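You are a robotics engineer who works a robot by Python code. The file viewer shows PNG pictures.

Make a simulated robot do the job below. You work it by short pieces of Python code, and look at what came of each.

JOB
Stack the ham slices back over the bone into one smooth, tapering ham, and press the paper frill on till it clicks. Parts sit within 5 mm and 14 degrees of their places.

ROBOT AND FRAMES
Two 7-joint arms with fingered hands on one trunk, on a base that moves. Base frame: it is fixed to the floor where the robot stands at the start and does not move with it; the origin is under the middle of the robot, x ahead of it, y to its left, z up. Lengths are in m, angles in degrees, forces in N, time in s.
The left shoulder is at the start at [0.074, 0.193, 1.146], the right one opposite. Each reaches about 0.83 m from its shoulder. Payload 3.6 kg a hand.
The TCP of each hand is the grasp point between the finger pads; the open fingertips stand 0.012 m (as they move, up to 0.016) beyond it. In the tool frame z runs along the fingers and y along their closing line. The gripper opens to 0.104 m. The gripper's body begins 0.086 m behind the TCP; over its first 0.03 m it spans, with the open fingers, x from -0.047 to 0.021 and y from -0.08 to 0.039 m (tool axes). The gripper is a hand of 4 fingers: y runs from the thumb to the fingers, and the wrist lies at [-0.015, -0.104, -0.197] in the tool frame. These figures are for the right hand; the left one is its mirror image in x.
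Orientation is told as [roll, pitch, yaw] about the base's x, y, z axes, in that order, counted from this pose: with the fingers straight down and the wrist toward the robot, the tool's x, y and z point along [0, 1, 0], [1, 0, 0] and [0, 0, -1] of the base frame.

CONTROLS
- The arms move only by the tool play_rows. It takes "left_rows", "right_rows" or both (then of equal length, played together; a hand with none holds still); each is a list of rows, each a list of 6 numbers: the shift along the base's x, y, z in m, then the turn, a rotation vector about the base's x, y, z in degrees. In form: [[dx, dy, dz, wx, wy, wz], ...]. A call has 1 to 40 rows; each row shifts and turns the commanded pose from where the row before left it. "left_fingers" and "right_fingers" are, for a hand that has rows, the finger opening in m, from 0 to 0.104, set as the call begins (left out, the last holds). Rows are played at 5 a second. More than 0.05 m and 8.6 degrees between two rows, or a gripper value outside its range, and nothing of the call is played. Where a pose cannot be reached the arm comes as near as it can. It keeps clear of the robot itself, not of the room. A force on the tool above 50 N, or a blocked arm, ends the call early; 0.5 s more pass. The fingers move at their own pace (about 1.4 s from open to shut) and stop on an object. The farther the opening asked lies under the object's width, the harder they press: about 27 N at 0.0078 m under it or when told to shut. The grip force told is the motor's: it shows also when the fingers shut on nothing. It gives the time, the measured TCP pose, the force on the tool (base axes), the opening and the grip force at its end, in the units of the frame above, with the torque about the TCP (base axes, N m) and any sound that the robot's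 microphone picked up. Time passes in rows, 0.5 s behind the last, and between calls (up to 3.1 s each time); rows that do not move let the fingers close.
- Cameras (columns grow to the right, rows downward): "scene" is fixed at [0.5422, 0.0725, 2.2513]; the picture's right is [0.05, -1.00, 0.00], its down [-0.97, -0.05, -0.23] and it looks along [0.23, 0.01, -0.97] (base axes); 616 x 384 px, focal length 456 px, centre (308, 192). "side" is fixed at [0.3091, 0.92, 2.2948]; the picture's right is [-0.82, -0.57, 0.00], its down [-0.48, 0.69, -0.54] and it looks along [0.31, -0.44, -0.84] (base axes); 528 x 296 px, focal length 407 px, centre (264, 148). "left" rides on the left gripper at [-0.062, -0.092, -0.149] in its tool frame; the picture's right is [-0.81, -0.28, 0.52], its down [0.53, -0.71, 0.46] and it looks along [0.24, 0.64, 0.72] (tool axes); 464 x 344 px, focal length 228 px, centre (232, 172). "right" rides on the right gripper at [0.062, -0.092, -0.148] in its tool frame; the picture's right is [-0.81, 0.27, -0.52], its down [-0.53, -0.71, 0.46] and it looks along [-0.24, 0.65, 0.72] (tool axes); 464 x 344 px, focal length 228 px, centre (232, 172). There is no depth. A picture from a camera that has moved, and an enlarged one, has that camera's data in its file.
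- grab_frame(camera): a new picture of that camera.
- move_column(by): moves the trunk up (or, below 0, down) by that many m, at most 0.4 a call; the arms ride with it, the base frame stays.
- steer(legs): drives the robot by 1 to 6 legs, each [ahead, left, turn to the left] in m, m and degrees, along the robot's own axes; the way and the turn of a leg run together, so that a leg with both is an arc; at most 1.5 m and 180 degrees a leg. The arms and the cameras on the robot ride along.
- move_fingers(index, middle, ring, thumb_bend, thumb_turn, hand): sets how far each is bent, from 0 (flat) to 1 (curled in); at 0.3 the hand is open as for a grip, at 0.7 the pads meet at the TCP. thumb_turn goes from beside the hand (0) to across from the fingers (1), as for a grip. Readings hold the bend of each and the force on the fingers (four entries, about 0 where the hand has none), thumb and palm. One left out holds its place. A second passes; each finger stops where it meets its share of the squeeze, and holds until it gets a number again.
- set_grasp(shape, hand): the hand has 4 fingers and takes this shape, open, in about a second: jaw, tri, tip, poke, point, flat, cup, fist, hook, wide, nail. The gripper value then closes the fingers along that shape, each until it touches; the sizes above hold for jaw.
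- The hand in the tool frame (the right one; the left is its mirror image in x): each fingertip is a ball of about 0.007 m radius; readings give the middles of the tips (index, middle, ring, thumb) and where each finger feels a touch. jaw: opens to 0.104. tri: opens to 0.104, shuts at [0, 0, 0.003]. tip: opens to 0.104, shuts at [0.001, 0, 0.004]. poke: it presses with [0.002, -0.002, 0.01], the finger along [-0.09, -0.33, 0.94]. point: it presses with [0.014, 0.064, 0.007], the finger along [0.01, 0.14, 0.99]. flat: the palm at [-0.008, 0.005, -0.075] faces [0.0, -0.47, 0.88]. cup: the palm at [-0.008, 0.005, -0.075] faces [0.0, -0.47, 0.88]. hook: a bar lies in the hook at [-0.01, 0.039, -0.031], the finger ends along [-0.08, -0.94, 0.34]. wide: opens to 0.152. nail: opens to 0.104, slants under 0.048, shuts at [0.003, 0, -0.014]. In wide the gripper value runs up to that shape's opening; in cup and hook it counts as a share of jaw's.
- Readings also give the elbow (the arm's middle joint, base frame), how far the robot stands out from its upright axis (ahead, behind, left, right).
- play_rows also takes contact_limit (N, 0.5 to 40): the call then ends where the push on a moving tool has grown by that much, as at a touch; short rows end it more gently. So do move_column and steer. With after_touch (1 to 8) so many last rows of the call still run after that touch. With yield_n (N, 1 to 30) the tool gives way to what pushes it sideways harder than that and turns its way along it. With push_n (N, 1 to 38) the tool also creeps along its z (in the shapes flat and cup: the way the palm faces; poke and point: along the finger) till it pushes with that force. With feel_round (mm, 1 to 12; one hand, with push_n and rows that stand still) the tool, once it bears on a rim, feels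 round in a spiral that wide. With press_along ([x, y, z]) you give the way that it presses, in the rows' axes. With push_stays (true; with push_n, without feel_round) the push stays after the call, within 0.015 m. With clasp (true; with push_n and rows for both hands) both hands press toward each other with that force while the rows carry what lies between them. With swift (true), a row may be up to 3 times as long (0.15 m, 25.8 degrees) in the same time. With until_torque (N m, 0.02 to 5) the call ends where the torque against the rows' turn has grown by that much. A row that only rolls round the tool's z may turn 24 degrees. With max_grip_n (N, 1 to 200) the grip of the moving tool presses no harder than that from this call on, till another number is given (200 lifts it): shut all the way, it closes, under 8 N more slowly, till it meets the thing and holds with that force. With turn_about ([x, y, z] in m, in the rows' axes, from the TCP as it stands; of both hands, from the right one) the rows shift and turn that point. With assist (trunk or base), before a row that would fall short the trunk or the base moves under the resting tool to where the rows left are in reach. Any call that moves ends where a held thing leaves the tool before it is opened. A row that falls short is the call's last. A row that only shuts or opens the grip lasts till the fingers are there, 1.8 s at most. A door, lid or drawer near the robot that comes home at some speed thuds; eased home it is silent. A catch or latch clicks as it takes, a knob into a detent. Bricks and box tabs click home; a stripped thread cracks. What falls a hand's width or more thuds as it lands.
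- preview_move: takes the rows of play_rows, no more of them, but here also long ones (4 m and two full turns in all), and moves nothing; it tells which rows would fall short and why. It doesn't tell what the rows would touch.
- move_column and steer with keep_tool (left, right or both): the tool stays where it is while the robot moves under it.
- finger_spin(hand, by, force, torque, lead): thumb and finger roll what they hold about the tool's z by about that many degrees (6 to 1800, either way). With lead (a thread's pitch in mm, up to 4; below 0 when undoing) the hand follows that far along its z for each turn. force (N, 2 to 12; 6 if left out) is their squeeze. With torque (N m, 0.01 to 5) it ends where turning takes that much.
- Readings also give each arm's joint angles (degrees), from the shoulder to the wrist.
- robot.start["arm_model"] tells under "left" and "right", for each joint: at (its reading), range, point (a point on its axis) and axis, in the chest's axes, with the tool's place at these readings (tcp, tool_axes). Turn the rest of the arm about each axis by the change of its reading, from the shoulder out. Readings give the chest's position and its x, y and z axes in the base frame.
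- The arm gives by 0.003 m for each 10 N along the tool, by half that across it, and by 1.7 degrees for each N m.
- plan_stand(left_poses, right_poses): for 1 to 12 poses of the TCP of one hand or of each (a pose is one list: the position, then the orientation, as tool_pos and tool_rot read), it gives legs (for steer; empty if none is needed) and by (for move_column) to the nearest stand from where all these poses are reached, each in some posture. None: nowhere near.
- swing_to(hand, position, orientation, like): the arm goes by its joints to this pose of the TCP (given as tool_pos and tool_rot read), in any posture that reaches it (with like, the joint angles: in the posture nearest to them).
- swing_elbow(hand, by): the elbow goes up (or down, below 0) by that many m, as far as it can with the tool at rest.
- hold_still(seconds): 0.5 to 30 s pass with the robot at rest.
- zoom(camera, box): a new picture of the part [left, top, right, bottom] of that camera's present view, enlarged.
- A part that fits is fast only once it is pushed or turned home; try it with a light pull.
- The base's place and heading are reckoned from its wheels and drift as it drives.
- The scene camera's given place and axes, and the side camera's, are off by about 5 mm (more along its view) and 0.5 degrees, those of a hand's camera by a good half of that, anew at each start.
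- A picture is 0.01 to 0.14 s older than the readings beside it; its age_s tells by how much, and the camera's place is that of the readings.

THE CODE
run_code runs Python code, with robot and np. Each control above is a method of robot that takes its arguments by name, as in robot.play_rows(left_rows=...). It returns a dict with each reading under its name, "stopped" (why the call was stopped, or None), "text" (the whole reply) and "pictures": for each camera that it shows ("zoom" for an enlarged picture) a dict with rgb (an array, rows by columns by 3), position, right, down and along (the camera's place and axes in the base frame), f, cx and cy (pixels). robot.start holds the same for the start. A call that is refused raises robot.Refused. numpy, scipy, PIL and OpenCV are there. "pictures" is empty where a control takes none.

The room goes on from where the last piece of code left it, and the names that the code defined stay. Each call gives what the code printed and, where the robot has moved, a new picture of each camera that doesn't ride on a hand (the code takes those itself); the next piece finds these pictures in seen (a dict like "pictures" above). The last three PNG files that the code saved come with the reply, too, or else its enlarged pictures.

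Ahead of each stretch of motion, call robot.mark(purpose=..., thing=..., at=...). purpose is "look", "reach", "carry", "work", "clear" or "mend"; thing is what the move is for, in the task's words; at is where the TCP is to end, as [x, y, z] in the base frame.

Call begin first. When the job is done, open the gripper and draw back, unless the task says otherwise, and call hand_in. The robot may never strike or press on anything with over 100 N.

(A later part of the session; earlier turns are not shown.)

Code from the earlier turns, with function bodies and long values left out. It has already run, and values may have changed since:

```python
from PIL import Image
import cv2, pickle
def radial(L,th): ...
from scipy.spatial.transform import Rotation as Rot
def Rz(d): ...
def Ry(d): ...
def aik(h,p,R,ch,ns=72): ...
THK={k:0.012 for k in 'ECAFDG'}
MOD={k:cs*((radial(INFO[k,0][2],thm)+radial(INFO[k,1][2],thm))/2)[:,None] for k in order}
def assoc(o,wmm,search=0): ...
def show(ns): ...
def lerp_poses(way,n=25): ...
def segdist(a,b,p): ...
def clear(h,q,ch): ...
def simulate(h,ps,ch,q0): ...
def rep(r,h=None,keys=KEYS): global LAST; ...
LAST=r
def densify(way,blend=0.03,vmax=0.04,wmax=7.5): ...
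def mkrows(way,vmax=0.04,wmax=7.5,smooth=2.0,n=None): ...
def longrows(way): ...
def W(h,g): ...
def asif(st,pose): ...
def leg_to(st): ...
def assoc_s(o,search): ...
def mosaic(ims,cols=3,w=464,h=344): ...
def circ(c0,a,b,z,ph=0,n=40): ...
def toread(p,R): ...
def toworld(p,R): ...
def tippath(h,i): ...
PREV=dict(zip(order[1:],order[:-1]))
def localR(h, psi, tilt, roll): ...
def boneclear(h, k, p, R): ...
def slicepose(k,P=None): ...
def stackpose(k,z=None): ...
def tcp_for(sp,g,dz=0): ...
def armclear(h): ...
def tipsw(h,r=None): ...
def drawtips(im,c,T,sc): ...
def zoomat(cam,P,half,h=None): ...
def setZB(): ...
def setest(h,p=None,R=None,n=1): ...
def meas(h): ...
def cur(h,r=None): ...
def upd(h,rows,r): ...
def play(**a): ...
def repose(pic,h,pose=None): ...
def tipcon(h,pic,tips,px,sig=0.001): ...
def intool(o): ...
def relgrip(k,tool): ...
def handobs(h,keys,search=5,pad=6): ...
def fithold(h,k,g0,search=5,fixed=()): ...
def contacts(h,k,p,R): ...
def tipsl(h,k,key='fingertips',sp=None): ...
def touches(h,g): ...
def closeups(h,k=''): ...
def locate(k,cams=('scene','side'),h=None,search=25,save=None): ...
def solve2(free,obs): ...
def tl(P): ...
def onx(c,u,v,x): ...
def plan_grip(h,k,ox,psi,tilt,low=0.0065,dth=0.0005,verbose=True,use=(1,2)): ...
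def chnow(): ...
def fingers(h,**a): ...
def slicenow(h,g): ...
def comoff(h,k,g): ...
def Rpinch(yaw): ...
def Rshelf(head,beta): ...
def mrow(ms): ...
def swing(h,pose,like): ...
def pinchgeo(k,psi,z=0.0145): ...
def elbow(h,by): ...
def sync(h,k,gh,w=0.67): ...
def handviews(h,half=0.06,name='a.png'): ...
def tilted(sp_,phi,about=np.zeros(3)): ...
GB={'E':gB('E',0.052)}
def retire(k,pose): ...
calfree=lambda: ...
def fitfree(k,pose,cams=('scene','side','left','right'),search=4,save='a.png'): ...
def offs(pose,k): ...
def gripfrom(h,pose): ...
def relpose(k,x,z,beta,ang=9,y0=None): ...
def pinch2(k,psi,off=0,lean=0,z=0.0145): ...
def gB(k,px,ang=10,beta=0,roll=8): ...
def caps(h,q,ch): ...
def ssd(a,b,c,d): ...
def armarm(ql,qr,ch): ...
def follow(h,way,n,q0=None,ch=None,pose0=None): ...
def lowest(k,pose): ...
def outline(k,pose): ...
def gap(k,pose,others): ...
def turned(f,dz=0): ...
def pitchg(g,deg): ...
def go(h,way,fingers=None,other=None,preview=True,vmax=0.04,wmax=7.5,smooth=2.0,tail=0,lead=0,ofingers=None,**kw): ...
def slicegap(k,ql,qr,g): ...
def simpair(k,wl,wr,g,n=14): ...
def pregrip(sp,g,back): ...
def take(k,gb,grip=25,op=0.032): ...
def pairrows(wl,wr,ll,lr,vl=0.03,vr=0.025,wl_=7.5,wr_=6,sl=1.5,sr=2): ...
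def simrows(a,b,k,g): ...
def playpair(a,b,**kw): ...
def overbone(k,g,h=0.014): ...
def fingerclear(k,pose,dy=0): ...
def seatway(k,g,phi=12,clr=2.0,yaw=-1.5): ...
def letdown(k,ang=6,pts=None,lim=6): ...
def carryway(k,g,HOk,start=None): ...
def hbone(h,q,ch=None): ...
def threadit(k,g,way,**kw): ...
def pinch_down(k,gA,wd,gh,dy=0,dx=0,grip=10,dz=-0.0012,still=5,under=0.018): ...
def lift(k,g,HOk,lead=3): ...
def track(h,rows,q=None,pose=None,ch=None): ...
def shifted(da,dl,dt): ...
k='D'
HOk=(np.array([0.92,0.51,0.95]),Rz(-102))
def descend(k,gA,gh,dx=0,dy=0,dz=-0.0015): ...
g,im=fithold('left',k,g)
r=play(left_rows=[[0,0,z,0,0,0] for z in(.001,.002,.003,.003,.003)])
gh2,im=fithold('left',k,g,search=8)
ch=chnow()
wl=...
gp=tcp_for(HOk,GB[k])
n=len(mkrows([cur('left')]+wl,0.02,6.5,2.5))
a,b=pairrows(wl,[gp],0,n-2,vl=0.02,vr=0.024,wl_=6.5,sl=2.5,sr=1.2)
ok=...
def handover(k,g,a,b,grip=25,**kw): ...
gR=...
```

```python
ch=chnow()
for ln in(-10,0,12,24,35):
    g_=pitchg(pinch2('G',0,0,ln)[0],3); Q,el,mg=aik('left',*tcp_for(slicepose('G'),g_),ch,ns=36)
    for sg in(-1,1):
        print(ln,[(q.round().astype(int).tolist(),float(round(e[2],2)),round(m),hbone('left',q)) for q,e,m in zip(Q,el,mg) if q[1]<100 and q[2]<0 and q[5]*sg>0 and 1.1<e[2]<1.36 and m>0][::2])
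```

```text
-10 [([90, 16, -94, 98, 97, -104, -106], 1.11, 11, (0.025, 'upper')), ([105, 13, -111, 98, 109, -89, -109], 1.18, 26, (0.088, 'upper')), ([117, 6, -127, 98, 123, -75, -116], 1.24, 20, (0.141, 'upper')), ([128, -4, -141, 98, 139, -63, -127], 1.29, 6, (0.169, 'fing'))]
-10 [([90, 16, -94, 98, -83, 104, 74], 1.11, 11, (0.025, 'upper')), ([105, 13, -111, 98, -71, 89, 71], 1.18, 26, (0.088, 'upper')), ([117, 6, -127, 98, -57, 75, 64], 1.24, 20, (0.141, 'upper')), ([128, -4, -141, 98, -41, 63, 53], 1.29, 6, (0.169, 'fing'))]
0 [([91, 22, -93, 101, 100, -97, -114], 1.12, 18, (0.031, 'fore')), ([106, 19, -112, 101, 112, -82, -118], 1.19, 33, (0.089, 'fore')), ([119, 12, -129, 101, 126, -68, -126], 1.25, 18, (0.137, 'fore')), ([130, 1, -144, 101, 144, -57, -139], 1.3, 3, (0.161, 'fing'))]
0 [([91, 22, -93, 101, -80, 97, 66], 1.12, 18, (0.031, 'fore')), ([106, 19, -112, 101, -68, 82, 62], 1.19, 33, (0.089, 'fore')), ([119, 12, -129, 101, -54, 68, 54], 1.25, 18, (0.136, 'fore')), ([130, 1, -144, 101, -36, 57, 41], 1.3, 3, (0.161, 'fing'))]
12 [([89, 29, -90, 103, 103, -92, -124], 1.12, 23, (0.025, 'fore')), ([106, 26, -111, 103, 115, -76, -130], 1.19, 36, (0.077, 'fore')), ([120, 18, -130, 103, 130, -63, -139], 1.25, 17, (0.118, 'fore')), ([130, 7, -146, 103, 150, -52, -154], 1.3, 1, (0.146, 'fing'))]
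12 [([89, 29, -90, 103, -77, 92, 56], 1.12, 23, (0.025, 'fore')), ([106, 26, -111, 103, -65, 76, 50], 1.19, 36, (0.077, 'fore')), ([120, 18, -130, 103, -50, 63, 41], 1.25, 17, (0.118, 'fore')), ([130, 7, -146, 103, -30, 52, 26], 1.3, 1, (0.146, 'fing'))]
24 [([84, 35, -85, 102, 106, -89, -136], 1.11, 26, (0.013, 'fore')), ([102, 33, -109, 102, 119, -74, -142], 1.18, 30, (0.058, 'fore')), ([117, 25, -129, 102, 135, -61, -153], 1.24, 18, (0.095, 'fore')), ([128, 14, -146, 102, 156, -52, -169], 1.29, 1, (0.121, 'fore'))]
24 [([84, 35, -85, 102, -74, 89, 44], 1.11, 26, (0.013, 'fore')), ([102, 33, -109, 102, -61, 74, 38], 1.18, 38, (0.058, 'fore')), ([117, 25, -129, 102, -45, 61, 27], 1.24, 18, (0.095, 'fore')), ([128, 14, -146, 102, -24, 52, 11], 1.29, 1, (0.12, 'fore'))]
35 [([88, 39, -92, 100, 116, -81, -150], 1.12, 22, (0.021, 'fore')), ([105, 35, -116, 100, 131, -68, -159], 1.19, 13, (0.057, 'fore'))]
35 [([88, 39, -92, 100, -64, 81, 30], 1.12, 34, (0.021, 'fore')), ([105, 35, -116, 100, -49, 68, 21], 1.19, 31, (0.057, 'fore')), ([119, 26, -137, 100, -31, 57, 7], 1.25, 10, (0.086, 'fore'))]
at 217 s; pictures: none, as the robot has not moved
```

```python
p0,R0_=cur('left')
LW=(np.array([1.02,0.58,1.02]),Rpinch(-122)@Ry(5))
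wl=[(p0+[0,0.003,0.035],R0_),(p0+[0.05,0.03,0.048],Rpinch(-106)@Ry(-10)),LW]
wr=overbone(k,gR); a,b=pairrows(wl,wr,2,6)
import io,contextlib
def quietsim(a,b,k,g,skip=4):
    ch=chnow(); worst=[9,9,9,999,999]
    for i,((ql,ml,pl,Rl),(qr,mr,pr,Rr)) in enumerate(zip(track('left',a),track('right',b))):
        t=toworld(pr,Rr); Rs=t[1]@g[1].T; ps=t[0]-Rs@g[0]; O_=outline(k,(ps,Rs)); D_=np.vstack([ps+(O_-ps)*f for f in(.3,.65,1)])+[0,0,THK[k]]
        d=min(float(segdist(c[1],c[2],D_))-c[3] for c in caps('left',ql,ch))
        if i>=skip: worst=[min(x,y) for x,y in zip(worst,[armarm(ql,qr,ch)[0],hbone('left',ql)[0],d,ml,mr])]
    print('arms, left-bone, left-slice, margins',np.round(worst,3),ql.round(),qr.round()); return worst
w=quietsim(a,b,k,gR)
if w[0]>0.03 and w[1]>0.03 and w[2]>0.018 and min(w[3:])>8:
    robot.mark(purpose='carry',thing='ham slice D (fifth)',at=[float(x) for x in wr[-1][0]])
    r=playpair(a,b,left_fingers=0.037)
    if r:
        g2,im=fithold('right',k,gR,search=8); pf=fitfree(k,slicenow('right',g2)); print(offs(pf,k))
        gR=gripfrom('right',pf); way,h=seatway(k,gR,clr=4.0,yaw=-1); print(h,[fingerclear(k,w) for w in way])
```

```text
arms, left-bone, left-slice, margins [ 0.048  0.151  0.025 31.205 18.6  ] [113.  44. -96.  58. 131. -84. -96.] [  96.   21.  -93.  125. -121.   38.    7.]
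t 222.2 stopped: None
left tool_pos [1.0193, 0.5794, 1.0205]; tool_rot [4.8, 0.1, -121.7]; contact_force [0.2, 0.2, -1.0]; ft_torque [0.03, 0.02, 0.0]; gripper_width 0.0384; grasp_force 0.2; bend [0.55, 0.93, 0.95, 0.55, 1.0]; finger forces [0.0, 0.0, 0.0, 0.1, 0.0, 0.1]; fingertips [[0.0001, 0.0264, 0.0042], [0.008, -0.0033, -0.0474], [0.0252, -0.0068, -0.0562], [-0.0001, -0.027, 0.0031]]; joint angles [113.6, 44.0, -96.1, 57.8, 130.9, -83.8, -95.9]; elbow [0.8099, 0.7922, 1.2319]
right tool_pos [0.751, 0.626, 1.0491]; tool_rot [101.0, 82.7, 4.1]; contact_force [-0.3, -0.3, -0.7]; ft_torque [-0.02, -0.01, 0.01]; gripper_width 0.003; grasp_force 25.0; bend [0.68, 0.7, 0.71, 0.67, 1.0]; finger forces [17.7, 4.2, 4.7, 0.0, 26.0, 0.0]; fingertips [[0.0066, 0.0095, 0.0039], [-0.0116, 0.0077, 0.0029], [-0.0283, 0.0051, -0.0003], [0.0001, -0.0126, 0.0033]]; joint angles [99.2, 20.4, -95.8, 125.2, -120.6, 35.3, 9.6]; elbow [0.6646, 0.1448, 1.1615]
base [0.4106, 0.512, -17.2] chest [0.4451, 0.4995, 1.2383] {'right_touch': [[0.0064, 0.0054, 0.0035], [-0.01, 0.0035, 0.0043], [-0.0284, 0.0002, 0.0004], [-0.0013, -0.0081, 0.0032]], "left joints allow a turn about the tool's z of": [80.0, -250.0], "right joints allow a turn about the tool's z of": [260.0, -30.0]}
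arm-bone 0.163
held D shift mm [-0.  -1.3 -0.3] turn deg [-0.2  0.3 -0.3] [('top', 87, 0.15), ('hole', 33, 0.18)]
free D shift [-0.4 -0.1  0. ] [0.3 0.2 0.3] [('scene', 'top', 111, 0.15), ('scene', 'hole', 38, 0.11), ('side', 'top', 52, 0.13), ('side', 'hole', 19, 0.13), ('right', 'top', 89, 0.09), ('right', 'hole', 34, 0.22)]
('off bone mm', array([ 0.3, -1.5, 93.4]), 'rot', array([ 0. ,  0.5, -0. ]))
0.0305 [np.float64(40.4), np.float64(22.5), np.float64(8.3), np.float64(4.0)]
at 222 s; pictures: scene, side, a.png
```

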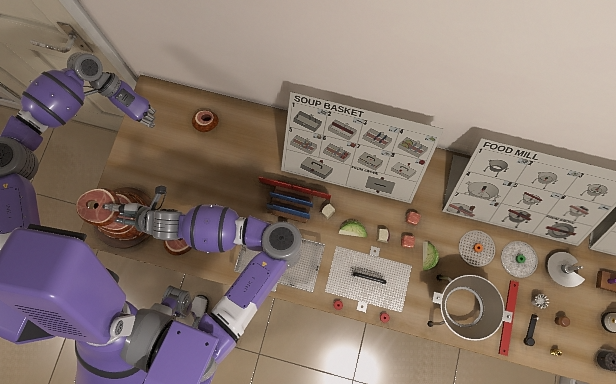

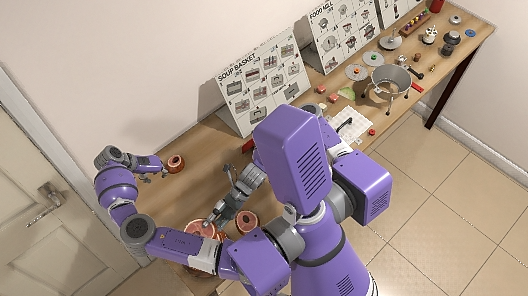

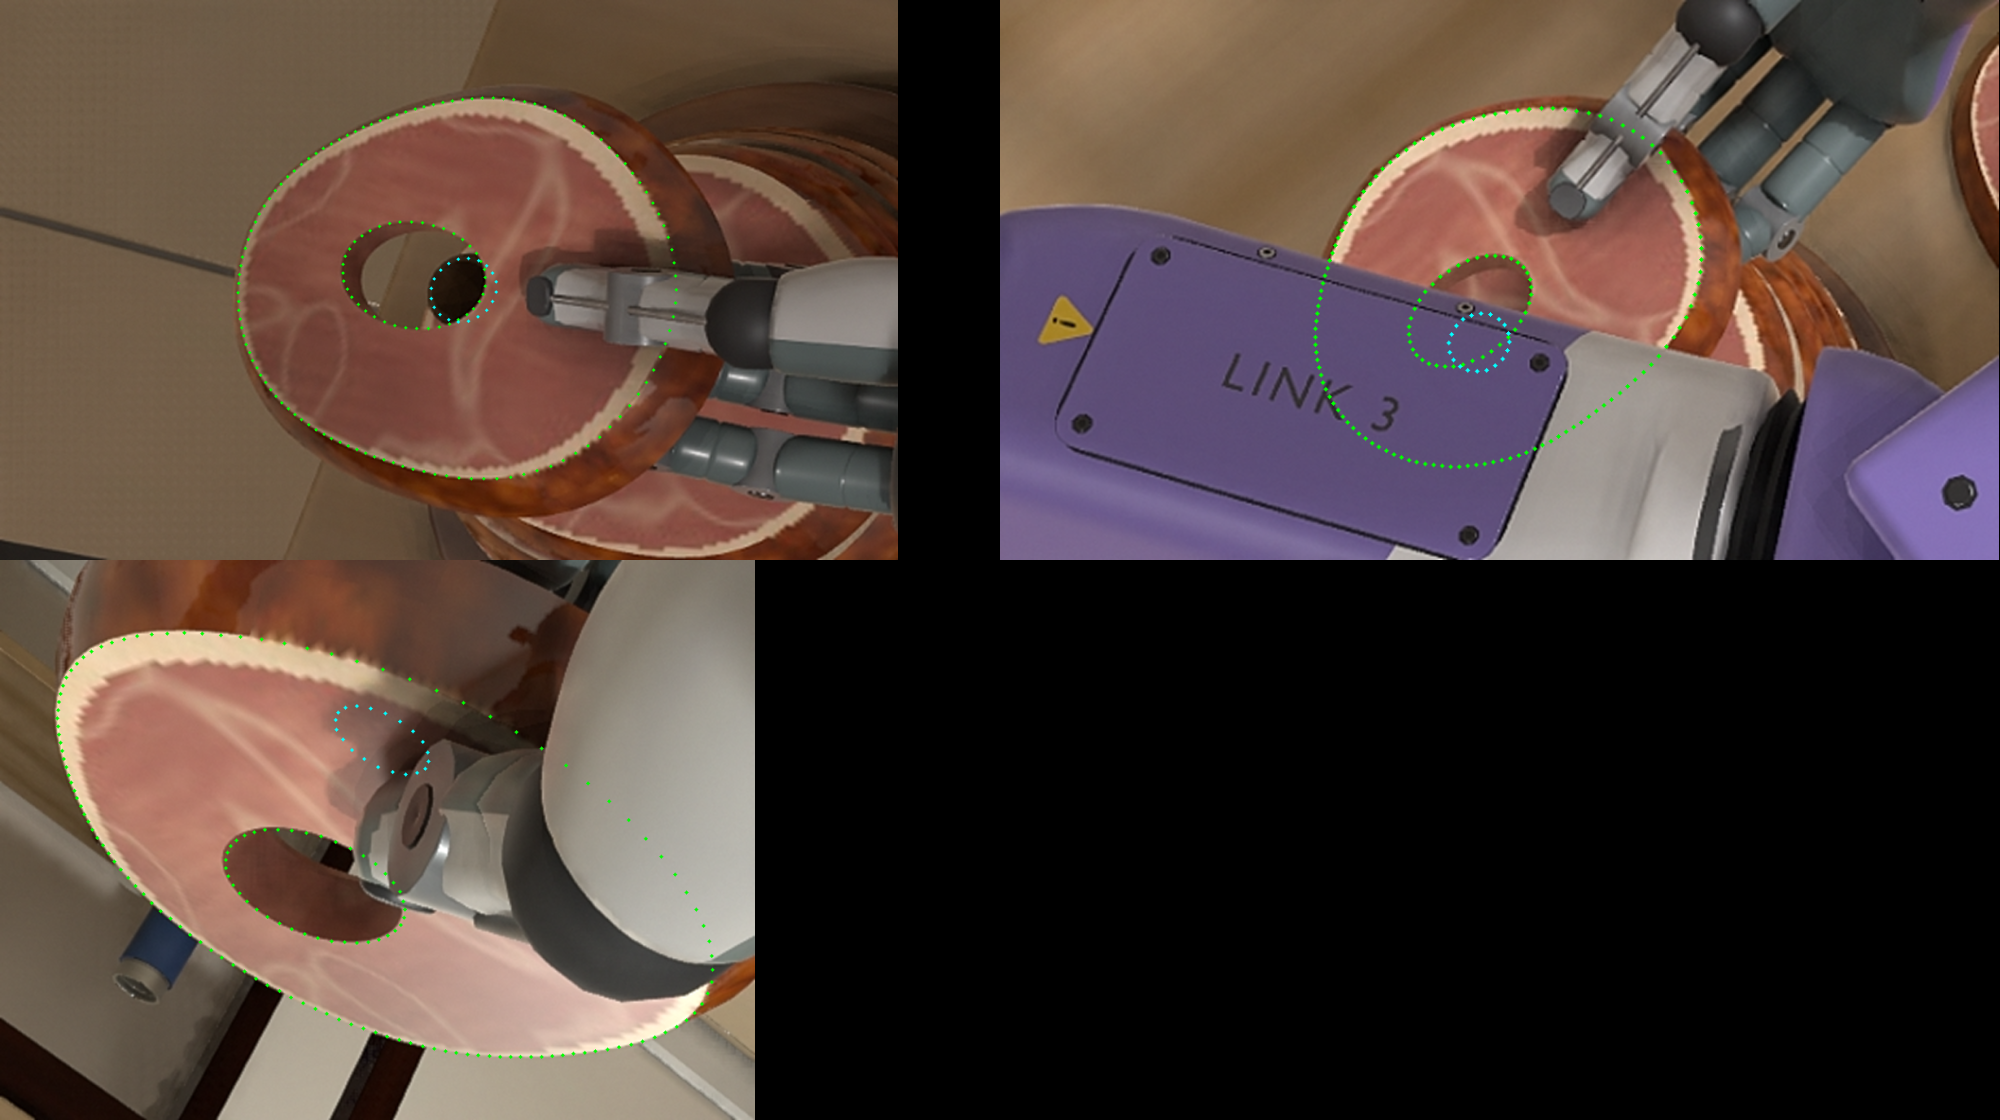

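```python
R_=float(radial(MOD[PREV[k]],np.radians([5]))[0])*1000
pf=threadit(k,gR,way,ang=5,pts=[(R_-27,38.5,21),(R_-18,34,25),(R_-9,29,25),(R_+1,22,25),(R_+13,18,25),(R_+33,24,25)])
```

```text
t 224.8 stopped: None
right tool_pos [0.7517, 0.6268, 0.9943]; tool_rot [29.7, 77.7, -67.6]; contact_force [-0.7, -0.7, -1.7]; ft_torque [-0.02, 0.01, -0.04]; gripper_width 0.003; grasp_force 25.8; bend [0.68, 0.7, 0.7, 0.67, 1.0]; finger forces [18.1, 3.6, 4.8, 0.1, 25.7, 0.0]; fingertips [[0.0066, 0.0095, 0.0039], [-0.0116, 0.0077, 0.0029], [-0.0283, 0.0051, -0.0003], [0.0001, -0.0126, 0.0033]]; joint angles [99.9, 14.9, -99.6, 121.3, -120.3, 44.5, 11.5]; elbow [0.6773, 0.1713, 1.1652]
base [0.4106, 0.512, -17.2] chest [0.4449, 0.4996, 1.2388] {'right_touch': [[0.0066, 0.0053, 0.0034], [-0.0103, 0.0033, 0.0029], [-0.028, 0.0, -0.0009], [-0.0014, -0.0075, 0.003]], "right joints allow a turn about the tool's z of": [280.0, -30.0]}
11 rows; reading off target mm [ 0.3 -0.4 -0.3] deg [ 0.25  0.1  -0.05] arm-bone 0.164
free D shift [-0.9 -0.1 -0.6] [-0.   0.1 -0.5] [('scene', 'top', 111, 0.13), ('scene', 'hole', 28, 0.14), ('side', 'top', 33, 0.14), ('right', 'top', 66, 0.32), ('right', 'hole', 14, 0.34)]
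('off bone mm', array([ 1.6, -0.8, 30. ]), 'rot', array([ -0.1, -11.8,  -1.5])) 4.0
gaps [np.float64(7.1), np.float64(5.4), np.float64(4.8), np.float64(4.4), np.float64(9.0), np.float64(28.8)]
t 225.9 stopped: None
right tool_pos [0.7517, 0.6267, 0.9945]; tool_rot [29.8, 77.7, -67.4]; contact_force [1.0, -0.2, -0.3]; ft_torque [0.01, 0.02, 0.0]; gripper_width 0.027; grasp_force 0.5; bend [0.68, 0.7, 0.7, 0.58, 1.0]; finger forces [0.4, 0.1, 0.1, 0.1, 0.0, 0.0]; fingertips [[0.0058, 0.0094, 0.0061], [-0.0107, 0.007, 0.0036], [-0.0279, 0.0049, 0.0008], [-0.0023, -0.0315, 0.0024]]; joint angles [99.9, 14.9, -99.6, 121.4, -120.3, 44.5, 11.5]; elbow [0.6773, 0.1713, 1.1652]
base [0.4106, 0.512, -17.2] chest [0.4448, 0.4996, 1.2388] {'left_mean force': [0.01, -0.06, 0.02], 'right_mean force': [0.12, -0.32, -0.92], 'right_touch': [[0.0065, 0.0018, 0.0046], None, None, None]}
t 229.7 stopped: None
right tool_pos [0.7428, 0.5644, 0.9754]; tool_rot [0.2, 65.1, -96.0]; contact_force [-0.4, -0.1, -0.4]; ft_torque [0.01, -0.04, 0.02]; gripper_width 0.0253; grasp_force 0.0; bend [0.68, 0.7, 0.7, 0.58, 1.0]; finger forces [0.0, 0.0, 0.0, 0.0, 0.0, 0.0]; fingertips [[0.0061, 0.0086, 0.0049], [-0.0109, 0.0079, 0.0042], [-0.0279, 0.0049, 0.0008], [-0.0018, -0.0307, 0.0032]]; joint angles [107.9, 19.0, -101.5, 122.8, -103.0, 53.4, 5.1]; elbow [0.6745, 0.1494, 1.2036]
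base [0.4106, 0.512, -17.2] chest [0.4463, 0.4989, 1.2389] {"right joints allow a turn about the tool's z of": [340.0, -50.0]}
13 rows; reading off target mm [-1.1  0.4  0.3] deg [ 0.09 -0.09  0.18] arm-bone 0.196
free D shift [ 1.  -0.4  0.2] [1.5 0.7 0.1] [('scene', 'top', 109, 0.16), ('scene', 'hole', 25, 0.13), ('side', 'top', 33, 0.17), ('right', 'top', 67, 0.19)]
('off bone mm', array([0.2, 1. , 0.2]), 'rot', array([1.5, 0.7, 0.1]))
at 230 s; pictures: scene, side, b.png, a.png
```

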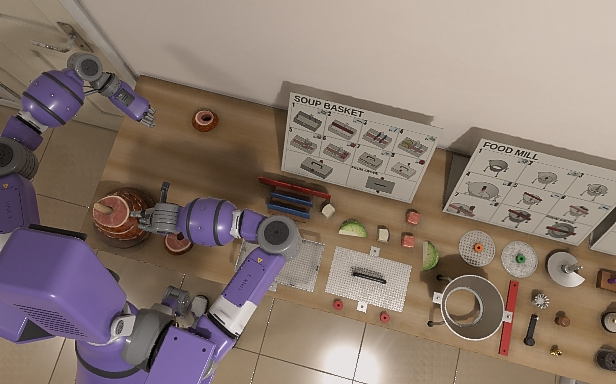

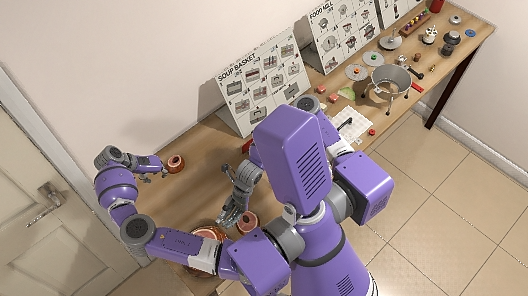

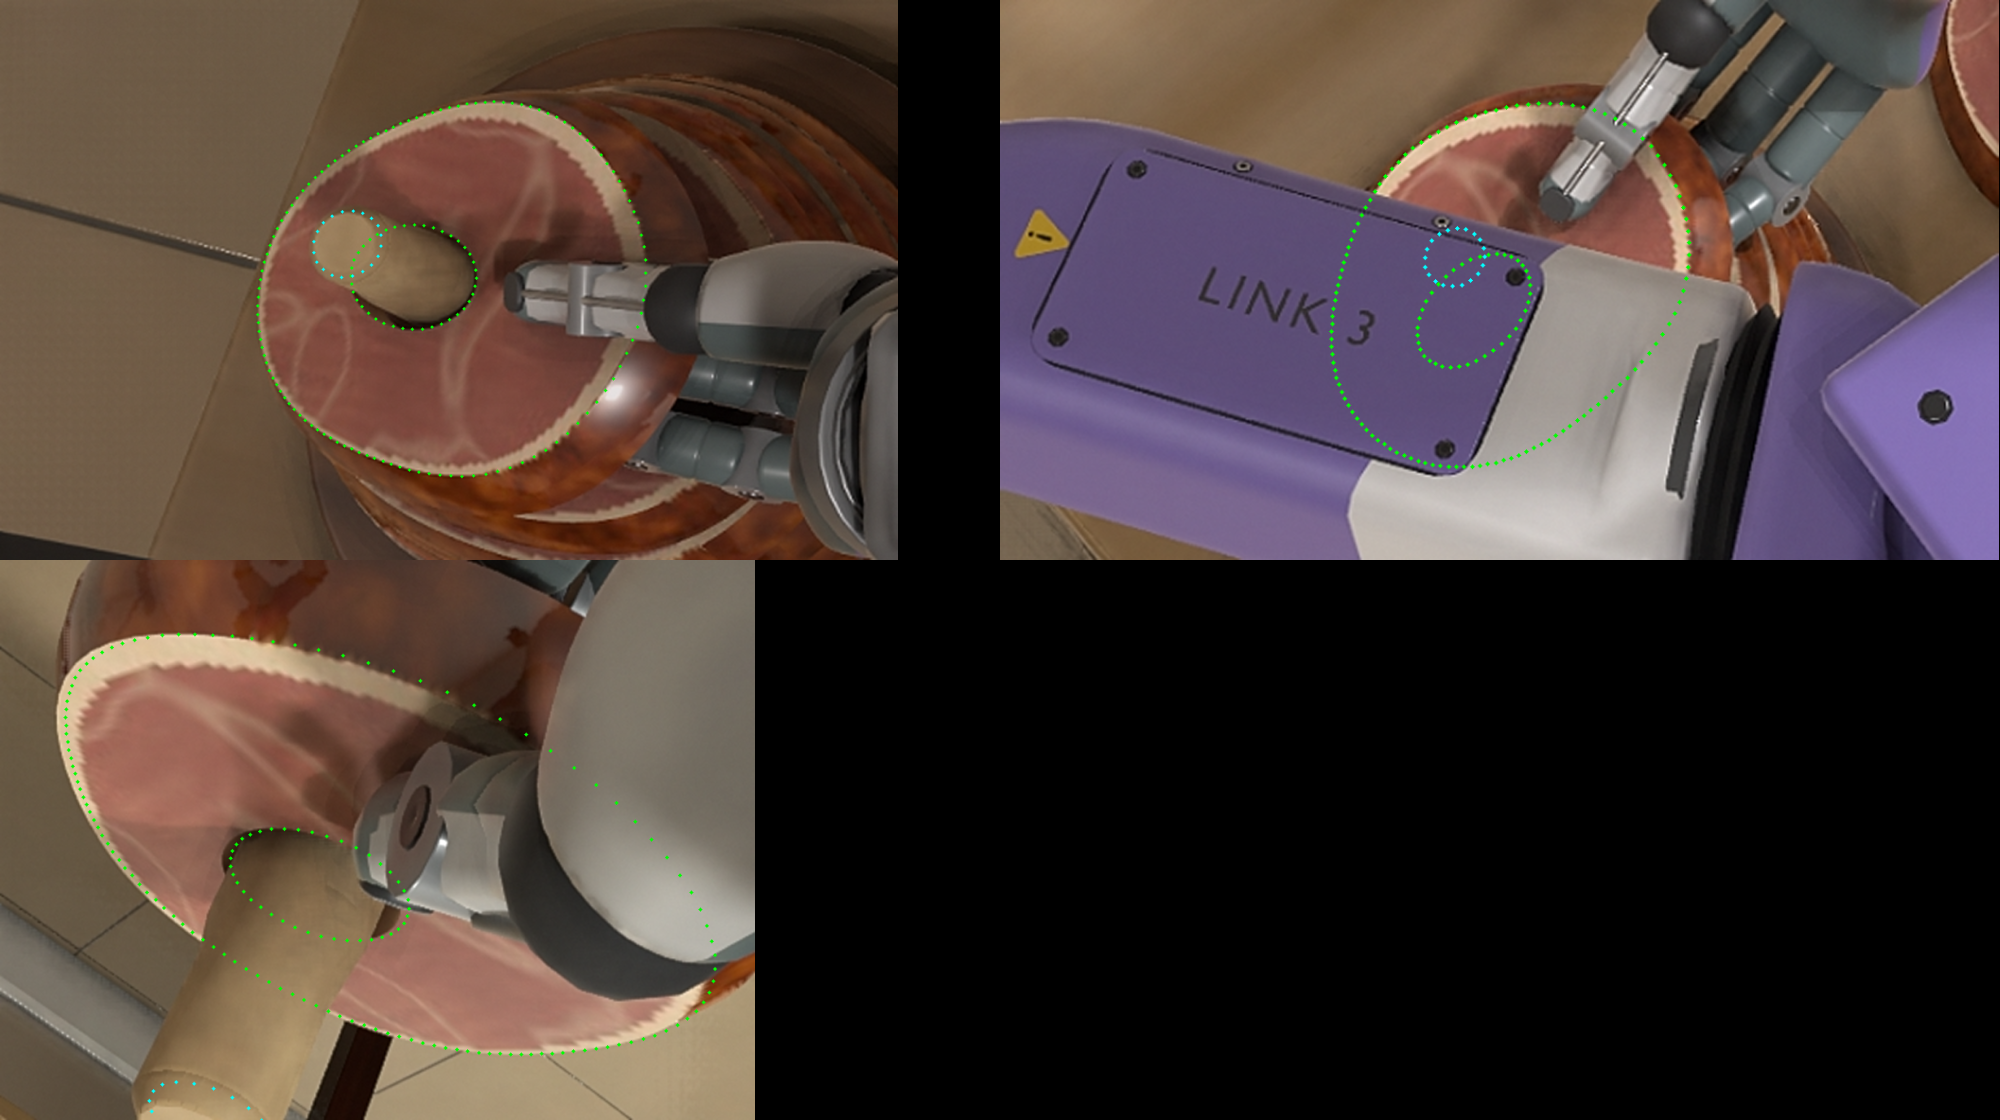

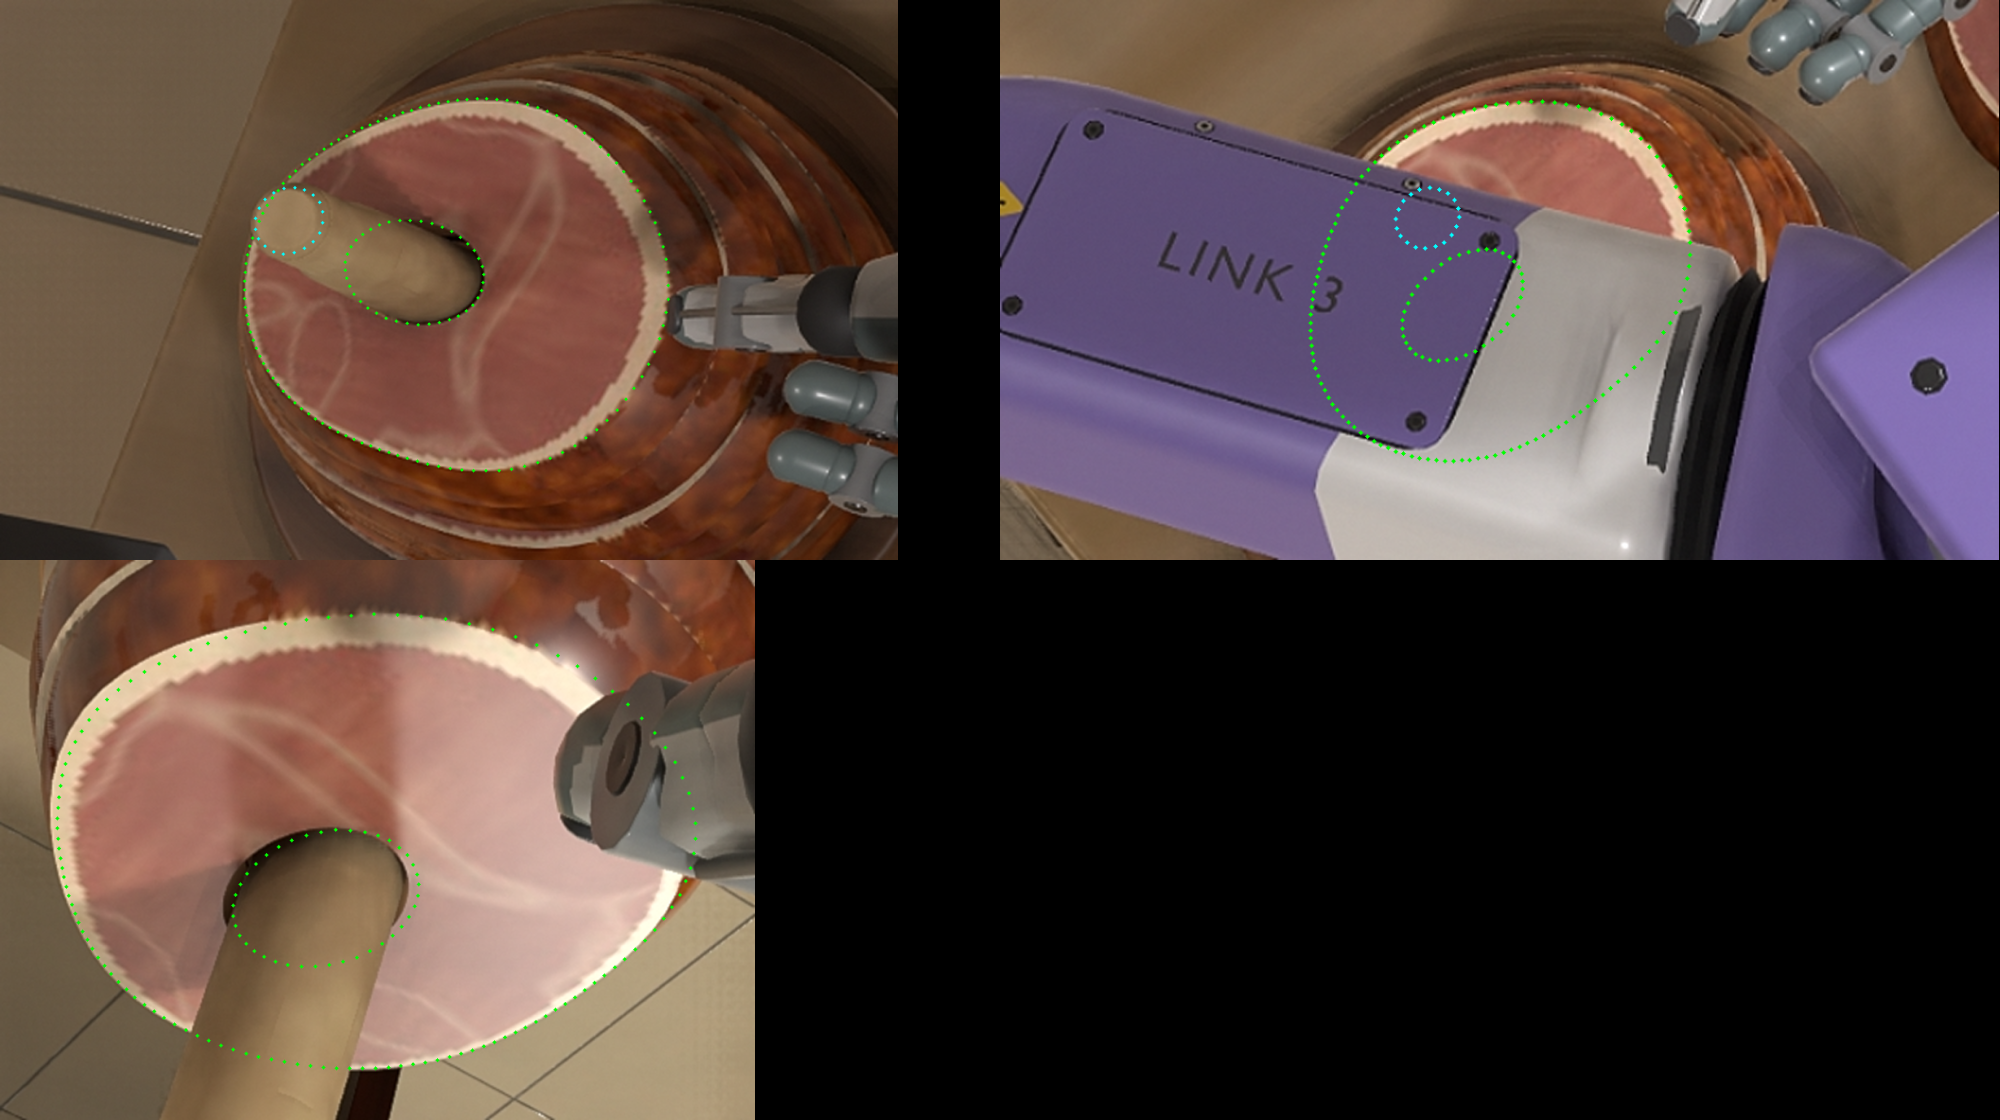

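```python
k='G'; ch=chnow()
gA,wd,info=pinch2(k,0,0,4); gA=pitchg(gA,3.5); print(wd,(np.array([[0,.0145,.0038],[0,-.0145,.003]])@gA[1].T+gA[0]).round(4))
hov=tcp_for(slicepose(k),gA,0.025); pr,Rr=cur('right')
wl=[(np.array([0.90,0.50,0.99]),Rpinch(-165)@Ry(5)),(hov[0]+[0.03,0.0,0.03],Rpinch(-203)@Ry(5)),hov]
RW=(np.array([0.80,0.235,1.0]),Rshelf(84,5))
wr=[(pr+[0.0,-0.07,0.015],Rshelf(84,18)),RW]
a,b=pairrows(wl,wr,3,0,vl=0.028,vr=0.035,sl=1.5,sr=1.5)
for (ql,ml,pl,Rl),(qr,mr,pr_,Rr_) in zip(track('left',a),track('right',b)): print(ql.round(),round(ml),qr.round(),round(mr),armarm(ql,qr,ch),hbone('left',ql))
print(robot.preview_move(left_rows=a,right_rows=b)['text'])
```

```text
0.02125 [[-0.0132  0.      0.0098]
 [-0.0421 -0.0001  0.0124]]
[114.  44. -97.  58. 131. -83. -96.] 32 [ 108.   22. -102.  124. -103.   52.    3.] 20 (np.float64(0.187), 'fing', 'cam') (0.152, 'upper')
[114.  44. -97.  58. 131. -83. -96.] 32 [ 107.   29. -101.  126. -100.   50.   -3.] 18 (np.float64(0.206), 'fing', 'cam') (0.152, 'upper')
[114.  44. -97.  58. 131. -83. -96.] 32 [ 107.   37. -101.  127.  -96.   47.  -12.] 17 (np.float64(0.23), 'fing', 'cam') (0.152, 'upper')
[114.  44. -97.  60. 131. -84. -97.] 31 [ 106.   43. -100.  127.  -90.   46.  -22.] 17 (np.float64(0.229), 'fing', 'thumb') (0.151, 'upper')
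[ 114.   44.  -98.   63.  132.  -85. -100.] 30 [104.  48. -99. 124. -83.  47. -33.] 20 (np.float64(0.212), 'fing', 'thumb') (0.151, 'upper')
[ 114.   43.  -99.   66.  132.  -85. -103.] 30 [102.  53. -96. 121. -76.  49. -44.] 23 (np.float64(0.197), 'fing', 'thumb') (0.15, 'upper')
[ 115.   42. -100.   70.  132.  -86. -106.] 29 [ 99.  57. -93. 118. -70.  52. -53.] 26 (np.float64(0.185), 'fing', 'thumb') (0.148, 'upper')
[ 115.   40. -102.   73.  132.  -87. -108.] 28 [ 99.  60. -93. 113. -64.  54. -62.] 31 (np.float64(0.177), 'fing', 'thumb') (0.147, 'upper')
[ 115.   38. -103.   76.  132.  -87. -111.] 28 [ 96.  61. -89. 108. -59.  58. -70.] 36 (np.float64(0.175), 'fing', 'thumb') (0.145, 'upper')
[ 115.   36. -104.   79.  132.  -87. -114.] 28 [ 97.  62. -89. 101. -54.  62. -78.] 43 (np.float64(0.18), 'fing', 'thumb') (0.143, 'upper')
[ 115.   35. -105.   83.  131.  -87. -116.] 28 [ 95.  63. -87.  95. -51.  66. -83.] 49 (np.float64(0.188), 'fing', 'thumb') (0.141, 'upper')
[ 115.   34. -107.   87.  130.  -86. -118.] 29 [ 93.  62. -84.  93. -51.  68. -85.] 47 (np.float64(0.187), 'fing', 'thumb') (0.139, 'upper')
[ 115.   32. -108.   91.  128.  -85. -119.] 30 [ 93.  62. -84.  93. -51.  68. -85.] 47 (np.float64(0.177), 'wrist', 'thumb') (0.136, 'fore')
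[ 115.   29. -110.   94.  127.  -84. -121.] 31 [ 93.  62. -84.  93. -51.  68. -85.] 47 (np.float64(0.162), 'wrist', 'thumb') (0.13, 'fore')
[ 114.   27. -111.   97.  125.  -83. -122.] 32 [ 93.  62. -84.  93. -51.  68. -85.] 47 (np.float64(0.15), 'wrist', 'thumb') (0.126, 'fore')
[ 113.   24. -112.  100.  123.  -81. -122.] 34 [ 93.  62. -84.  93. -51.  68. -85.] 47 (np.float64(0.131), 'fore', 'thumb') (0.12, 'fore')
[ 112.   22. -113.  104.  118.  -79. -121.] 34 [ 93.  62. -84.  93. -51.  68. -85.] 47 (np.float64(0.115), 'fore', 'thumb') (0.111, 'fore')
[ 112.   22. -113.  105.  117.  -78. -121.] 34 [ 93.  62. -84.  93. -51.  68. -85.] 47 (np.float64(0.111), 'fore', 'thumb') (0.108, 'fore')
every row is in reach
left fingertips at the last pose, as now bent (base frame): [[0.709, 0.474, 0.893], [0.728, 0.457, 0.947], [0.723, 0.441, 0.957], [0.754, 0.447, 0.898]]
right fingertips at the last pose, as now bent (base frame): [[0.806, 0.239, 0.992], [0.789, 0.24, 0.992], [0.772, 0.239, 0.995], [0.798, 0.241, 1.031]]
at 230 s; pictures: scene, side
```

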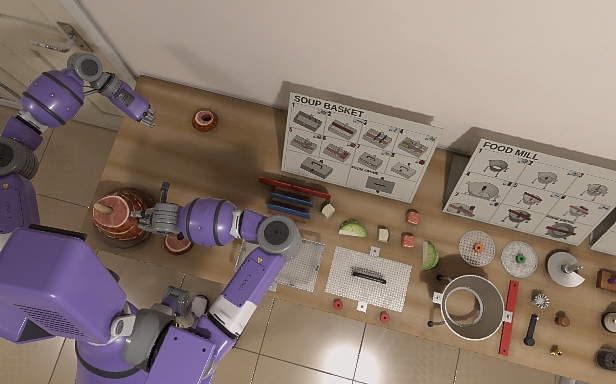

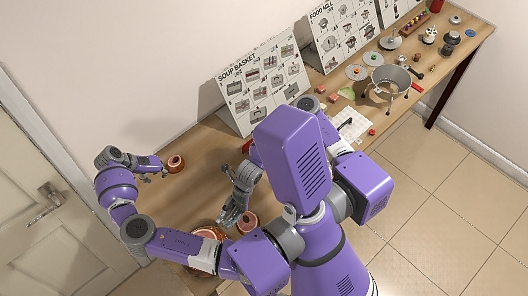

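```python
wr[-1]=(np.array([0.82,0.27,0.99]),Rshelf(84,4))
a,b=pairrows(wl,wr,1,0,vl=0.028,vr=0.032,sl=1.5,sr=1.5)
robot.mark(purpose='reach',thing='ham slice G (sixth)',at=[float(x) for x in tcp_for(slicepose(k),gA)[0]])
r=playpair(a,b,right_fingers=0.036)
print(hbone('left',LAST['left_joint angles']))
gh,im=fithold('left',k,relgrip(k,toworld(*cur('left')))); touches('left',gh); Image.fromarray(im).save('a.png'); print(gh[0],gA[0],np.degrees(Rot.from_matrix(gh[1]@gA[1].T).as_rotvec()).round(1))
```

```text
t 233.4 stopped: None
left tool_pos [0.7313, 0.4609, 0.8985]; tool_rot [4.3, 3.7, 149.0]; contact_force [0.0, 0.6, 0.9]; ft_torque [-0.01, 0.02, 0.01]; gripper_width 0.0384; grasp_force 0.1; bend [0.55, 0.93, 0.95, 0.55, 1.0]; finger forces [0.1, 0.0, 0.1, 0.1, 0.0, 0.0]; fingertips [[0.0001, 0.0264, 0.0042], [0.008, -0.0033, -0.0474], [0.0252, -0.0068, -0.0562], [-0.0001, -0.027, 0.0031]]; joint angles [103.7, 24.7, -103.8, 105.0, 110.2, -85.8, -117.9]; elbow [0.8287, 0.692, 1.1821]
right tool_pos [0.8199, 0.2712, 0.9909]; tool_rot [-0.8, 86.1, -96.7]; contact_force [-0.7, 1.0, -0.2]; ft_torque [0.03, -0.05, 0.03]; gripper_width 0.0345; grasp_force 0.0; bend [0.56, 0.56, 0.56, 0.56, 1.0]; finger forces [0.1, 0.0, 0.0, 0.1, 0.0, 0.0]; fingertips [[0.006, 0.0252, 0.0039], [-0.011, 0.0246, 0.004], [-0.0272, 0.0248, 0.0001], [0.0003, -0.0255, 0.0024]]; joint angles [95.6, 57.1, -89.4, 92.3, -49.2, 62.8, -83.2]; elbow [0.5116, 0.0187, 1.1788]
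base [0.4106, 0.512, -17.2] chest [0.4452, 0.4995, 1.2374] {"left joints allow a turn about the tool's z of": [140.0, -150.0], "right joints allow a turn about the tool's z of": [70.0, -70.0]}
arm-bone 0.087
(0.08, 'fore')
held G shift mm [-0.1 -0.7 -1. ] turn deg [-0.4 -0.2 -0.1] [('top', 86, 0.22), ('hole', 32, 0.58)]
   index [-1.1  0.5 34.7] touch None
   middle [-27.4   4.2  88.6] touch None
   ring [-30.3  20.6  98.9] touch None
   thumb [-54.3  -0.1  39.3] touch None
[-0.02717405 -0.00007867  0.04059405] [-0.02740581 -0.00027851  0.01448281] [0.5 0.3 0.1]
at 233 s; pictures: scene, side, a.png
```

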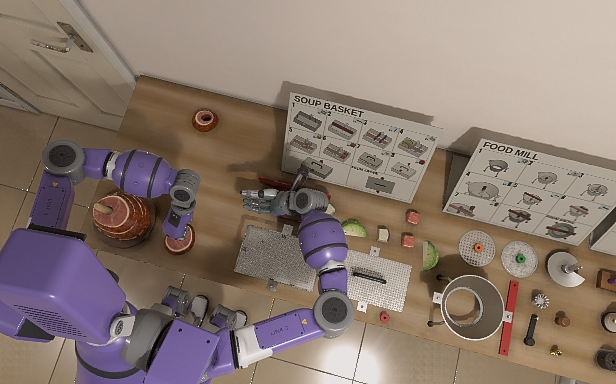

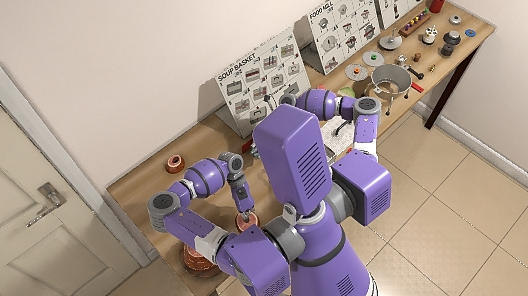

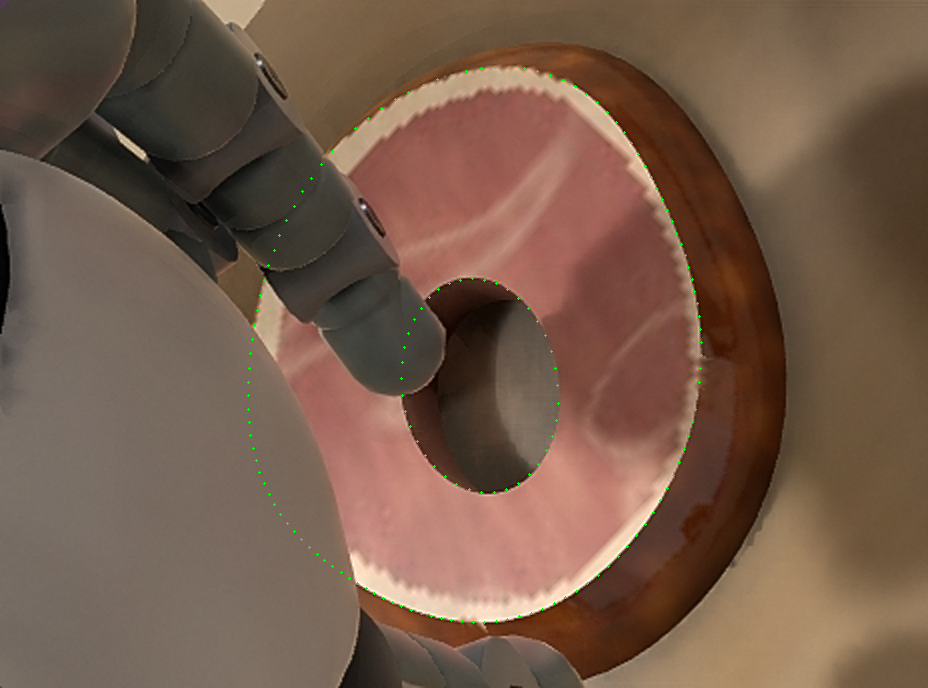

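```python
sync('left',k,gh,w=0.5); g1=(gA[0]+[0.0005,0,0],gA[1])
r=go('left',[tcp_for(slicepose(k),g1,0.010),tcp_for(slicepose(k),g1,-0.0015)],fingers=0.031,vmax=0.005,smooth=0.8,contact_limit=2)
g,im=fithold('left',k,relgrip(k,toworld(*cur('left')))); touches('left',g); Image.fromarray(im).save('a.png')
T=np.array([[0,.0145,.0038],[0,-.0145,.003]])@g[1].T+g[0]; print(T.round(4),cur('left')[0][2]-slicepose(k)[0][2])
if T[0,2]<0.0115 and T[1,2]<0.0138 and LAST['left_finger forces'][4]<0.5:
    r=play(left_rows=[[0]*6]*8,left_fingers=0.0,max_grip_n=10)
    g,im=fithold('left',k,g); touches('left',g); Image.fromarray(im).save('b.png')
```

```text
t 235.5 stopped: stopped in row 7 (left hand): the force on the tool changed by as much as was asked; the commanded pose now lies on the row's line, as far along as the tool got
left tool_pos [0.7305, 0.4617, 0.8738]; tool_rot [4.3, 3.6, 149.0]; contact_force [-0.2, 0.5, 0.6]; ft_torque [0.0, -0.01, 0.03]; gripper_width 0.0285; grasp_force 0.0; bend [0.57, 0.93, 0.95, 0.59, 1.0]; finger forces [0.5, 0.1, 0.1, 0.0, 0.0, 0.1]; fingertips [[-0.0001, 0.023, 0.0047], [0.0083, -0.004, -0.0468], [0.0246, -0.0072, -0.0546], [0.0008, -0.023, 0.0025]]; joint angles [101.7, 23.8, -106.1, 103.0, 108.3, -83.6, -119.5]; elbow [0.8241, 0.6894, 1.1709]
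base [0.4106, 0.512, -17.2] chest [0.4451, 0.4995, 1.2376] {'left_touch': [[-0.003, 0.0253, 0.0116], None, None, None], "left joints allow a turn about the tool's z of": [140.0, -210.0], 'stopped in row 7 (left hand)': "the force on the tool changed by as much as was asked; the commanded pose now lies on the row's line, as far along as the tool got"}
  (estimate reset; reading-command mm [0.3 1.3 1.6] [-0.3  0.1 -0.1] )
7 rows; reading off target mm [0.3 1.3 1.6] deg [-0.31  0.06 -0.1 ] arm-bone 0.074
held G shift mm [-1.  -2.  -0.1] turn deg [-0.2  0.3  0.2] [('top', 69, 0.21), ('hole', 27, 0.47)]
   index [-2.9  0.6  8.5] touch [-1.  -1.7  1.3]
   middle [-26.9   5.   61.9] touch None
   ring [-29.6  20.6  71.2] touch None
   thumb [-48.7   1.4  13.4] touch None
[[-0.0113  0.0007  0.0099]
 [-0.0402  0.0006  0.0123]] 0.014533081989732244
t 238.0 stopped: None
left tool_pos [0.7306, 0.4615, 0.8738]; tool_rot [4.2, 3.7, 149.1]; contact_force [0.1, 0.4, 0.3]; ft_torque [-0.02, -0.05, -0.03]; gripper_width 0.0139; grasp_force 10.3; bend [0.65, 1.0, 1.0, 0.64, 1.0]; finger forces [9.2, 0.0, 0.0, 0.1, 8.5, 0.0]; fingertips [[-0.0008, 0.0127, 0.0043], [0.0075, -0.0013, -0.0584], [0.0248, -0.0045, -0.0657], [-0.0005, -0.0153, 0.0031]]; joint angles [101.7, 23.9, -106.1, 103.0, 108.2, -83.6, -119.5]; elbow [0.8241, 0.6894, 1.1709]
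base [0.4106, 0.512, -17.2] chest [0.4451, 0.4995, 1.2376] {'left_mean force': [-0.1, 0.11, 0.47], 'left_touch': [[-0.0011, 0.0079, 0.0038], None, None, [-0.0015, -0.0112, 0.0064]], 'right_mean force': [0.09, -0.05, -0.13], "left joints allow a turn about the tool's z of": [140.0, -210.0]}
held G shift mm [ 0.3 -0.1  0.1] turn deg [ 0.2 -0.6 -0.1] [('top', 59, 0.15), ('hole', 18, 0.52)]
   index [-13.3   0.1   9.4] touch [-18.1  -0.3  10.2]
   middle [-23.    3.6  73.4] touch None
   ring [-25.6  20.3  82.2] touch None
   thumb [-41.1   0.2  12.5] touch [-37.3  -0.5   8.9]
at 238 s; pictures: scene, side, a.png, b.png
```

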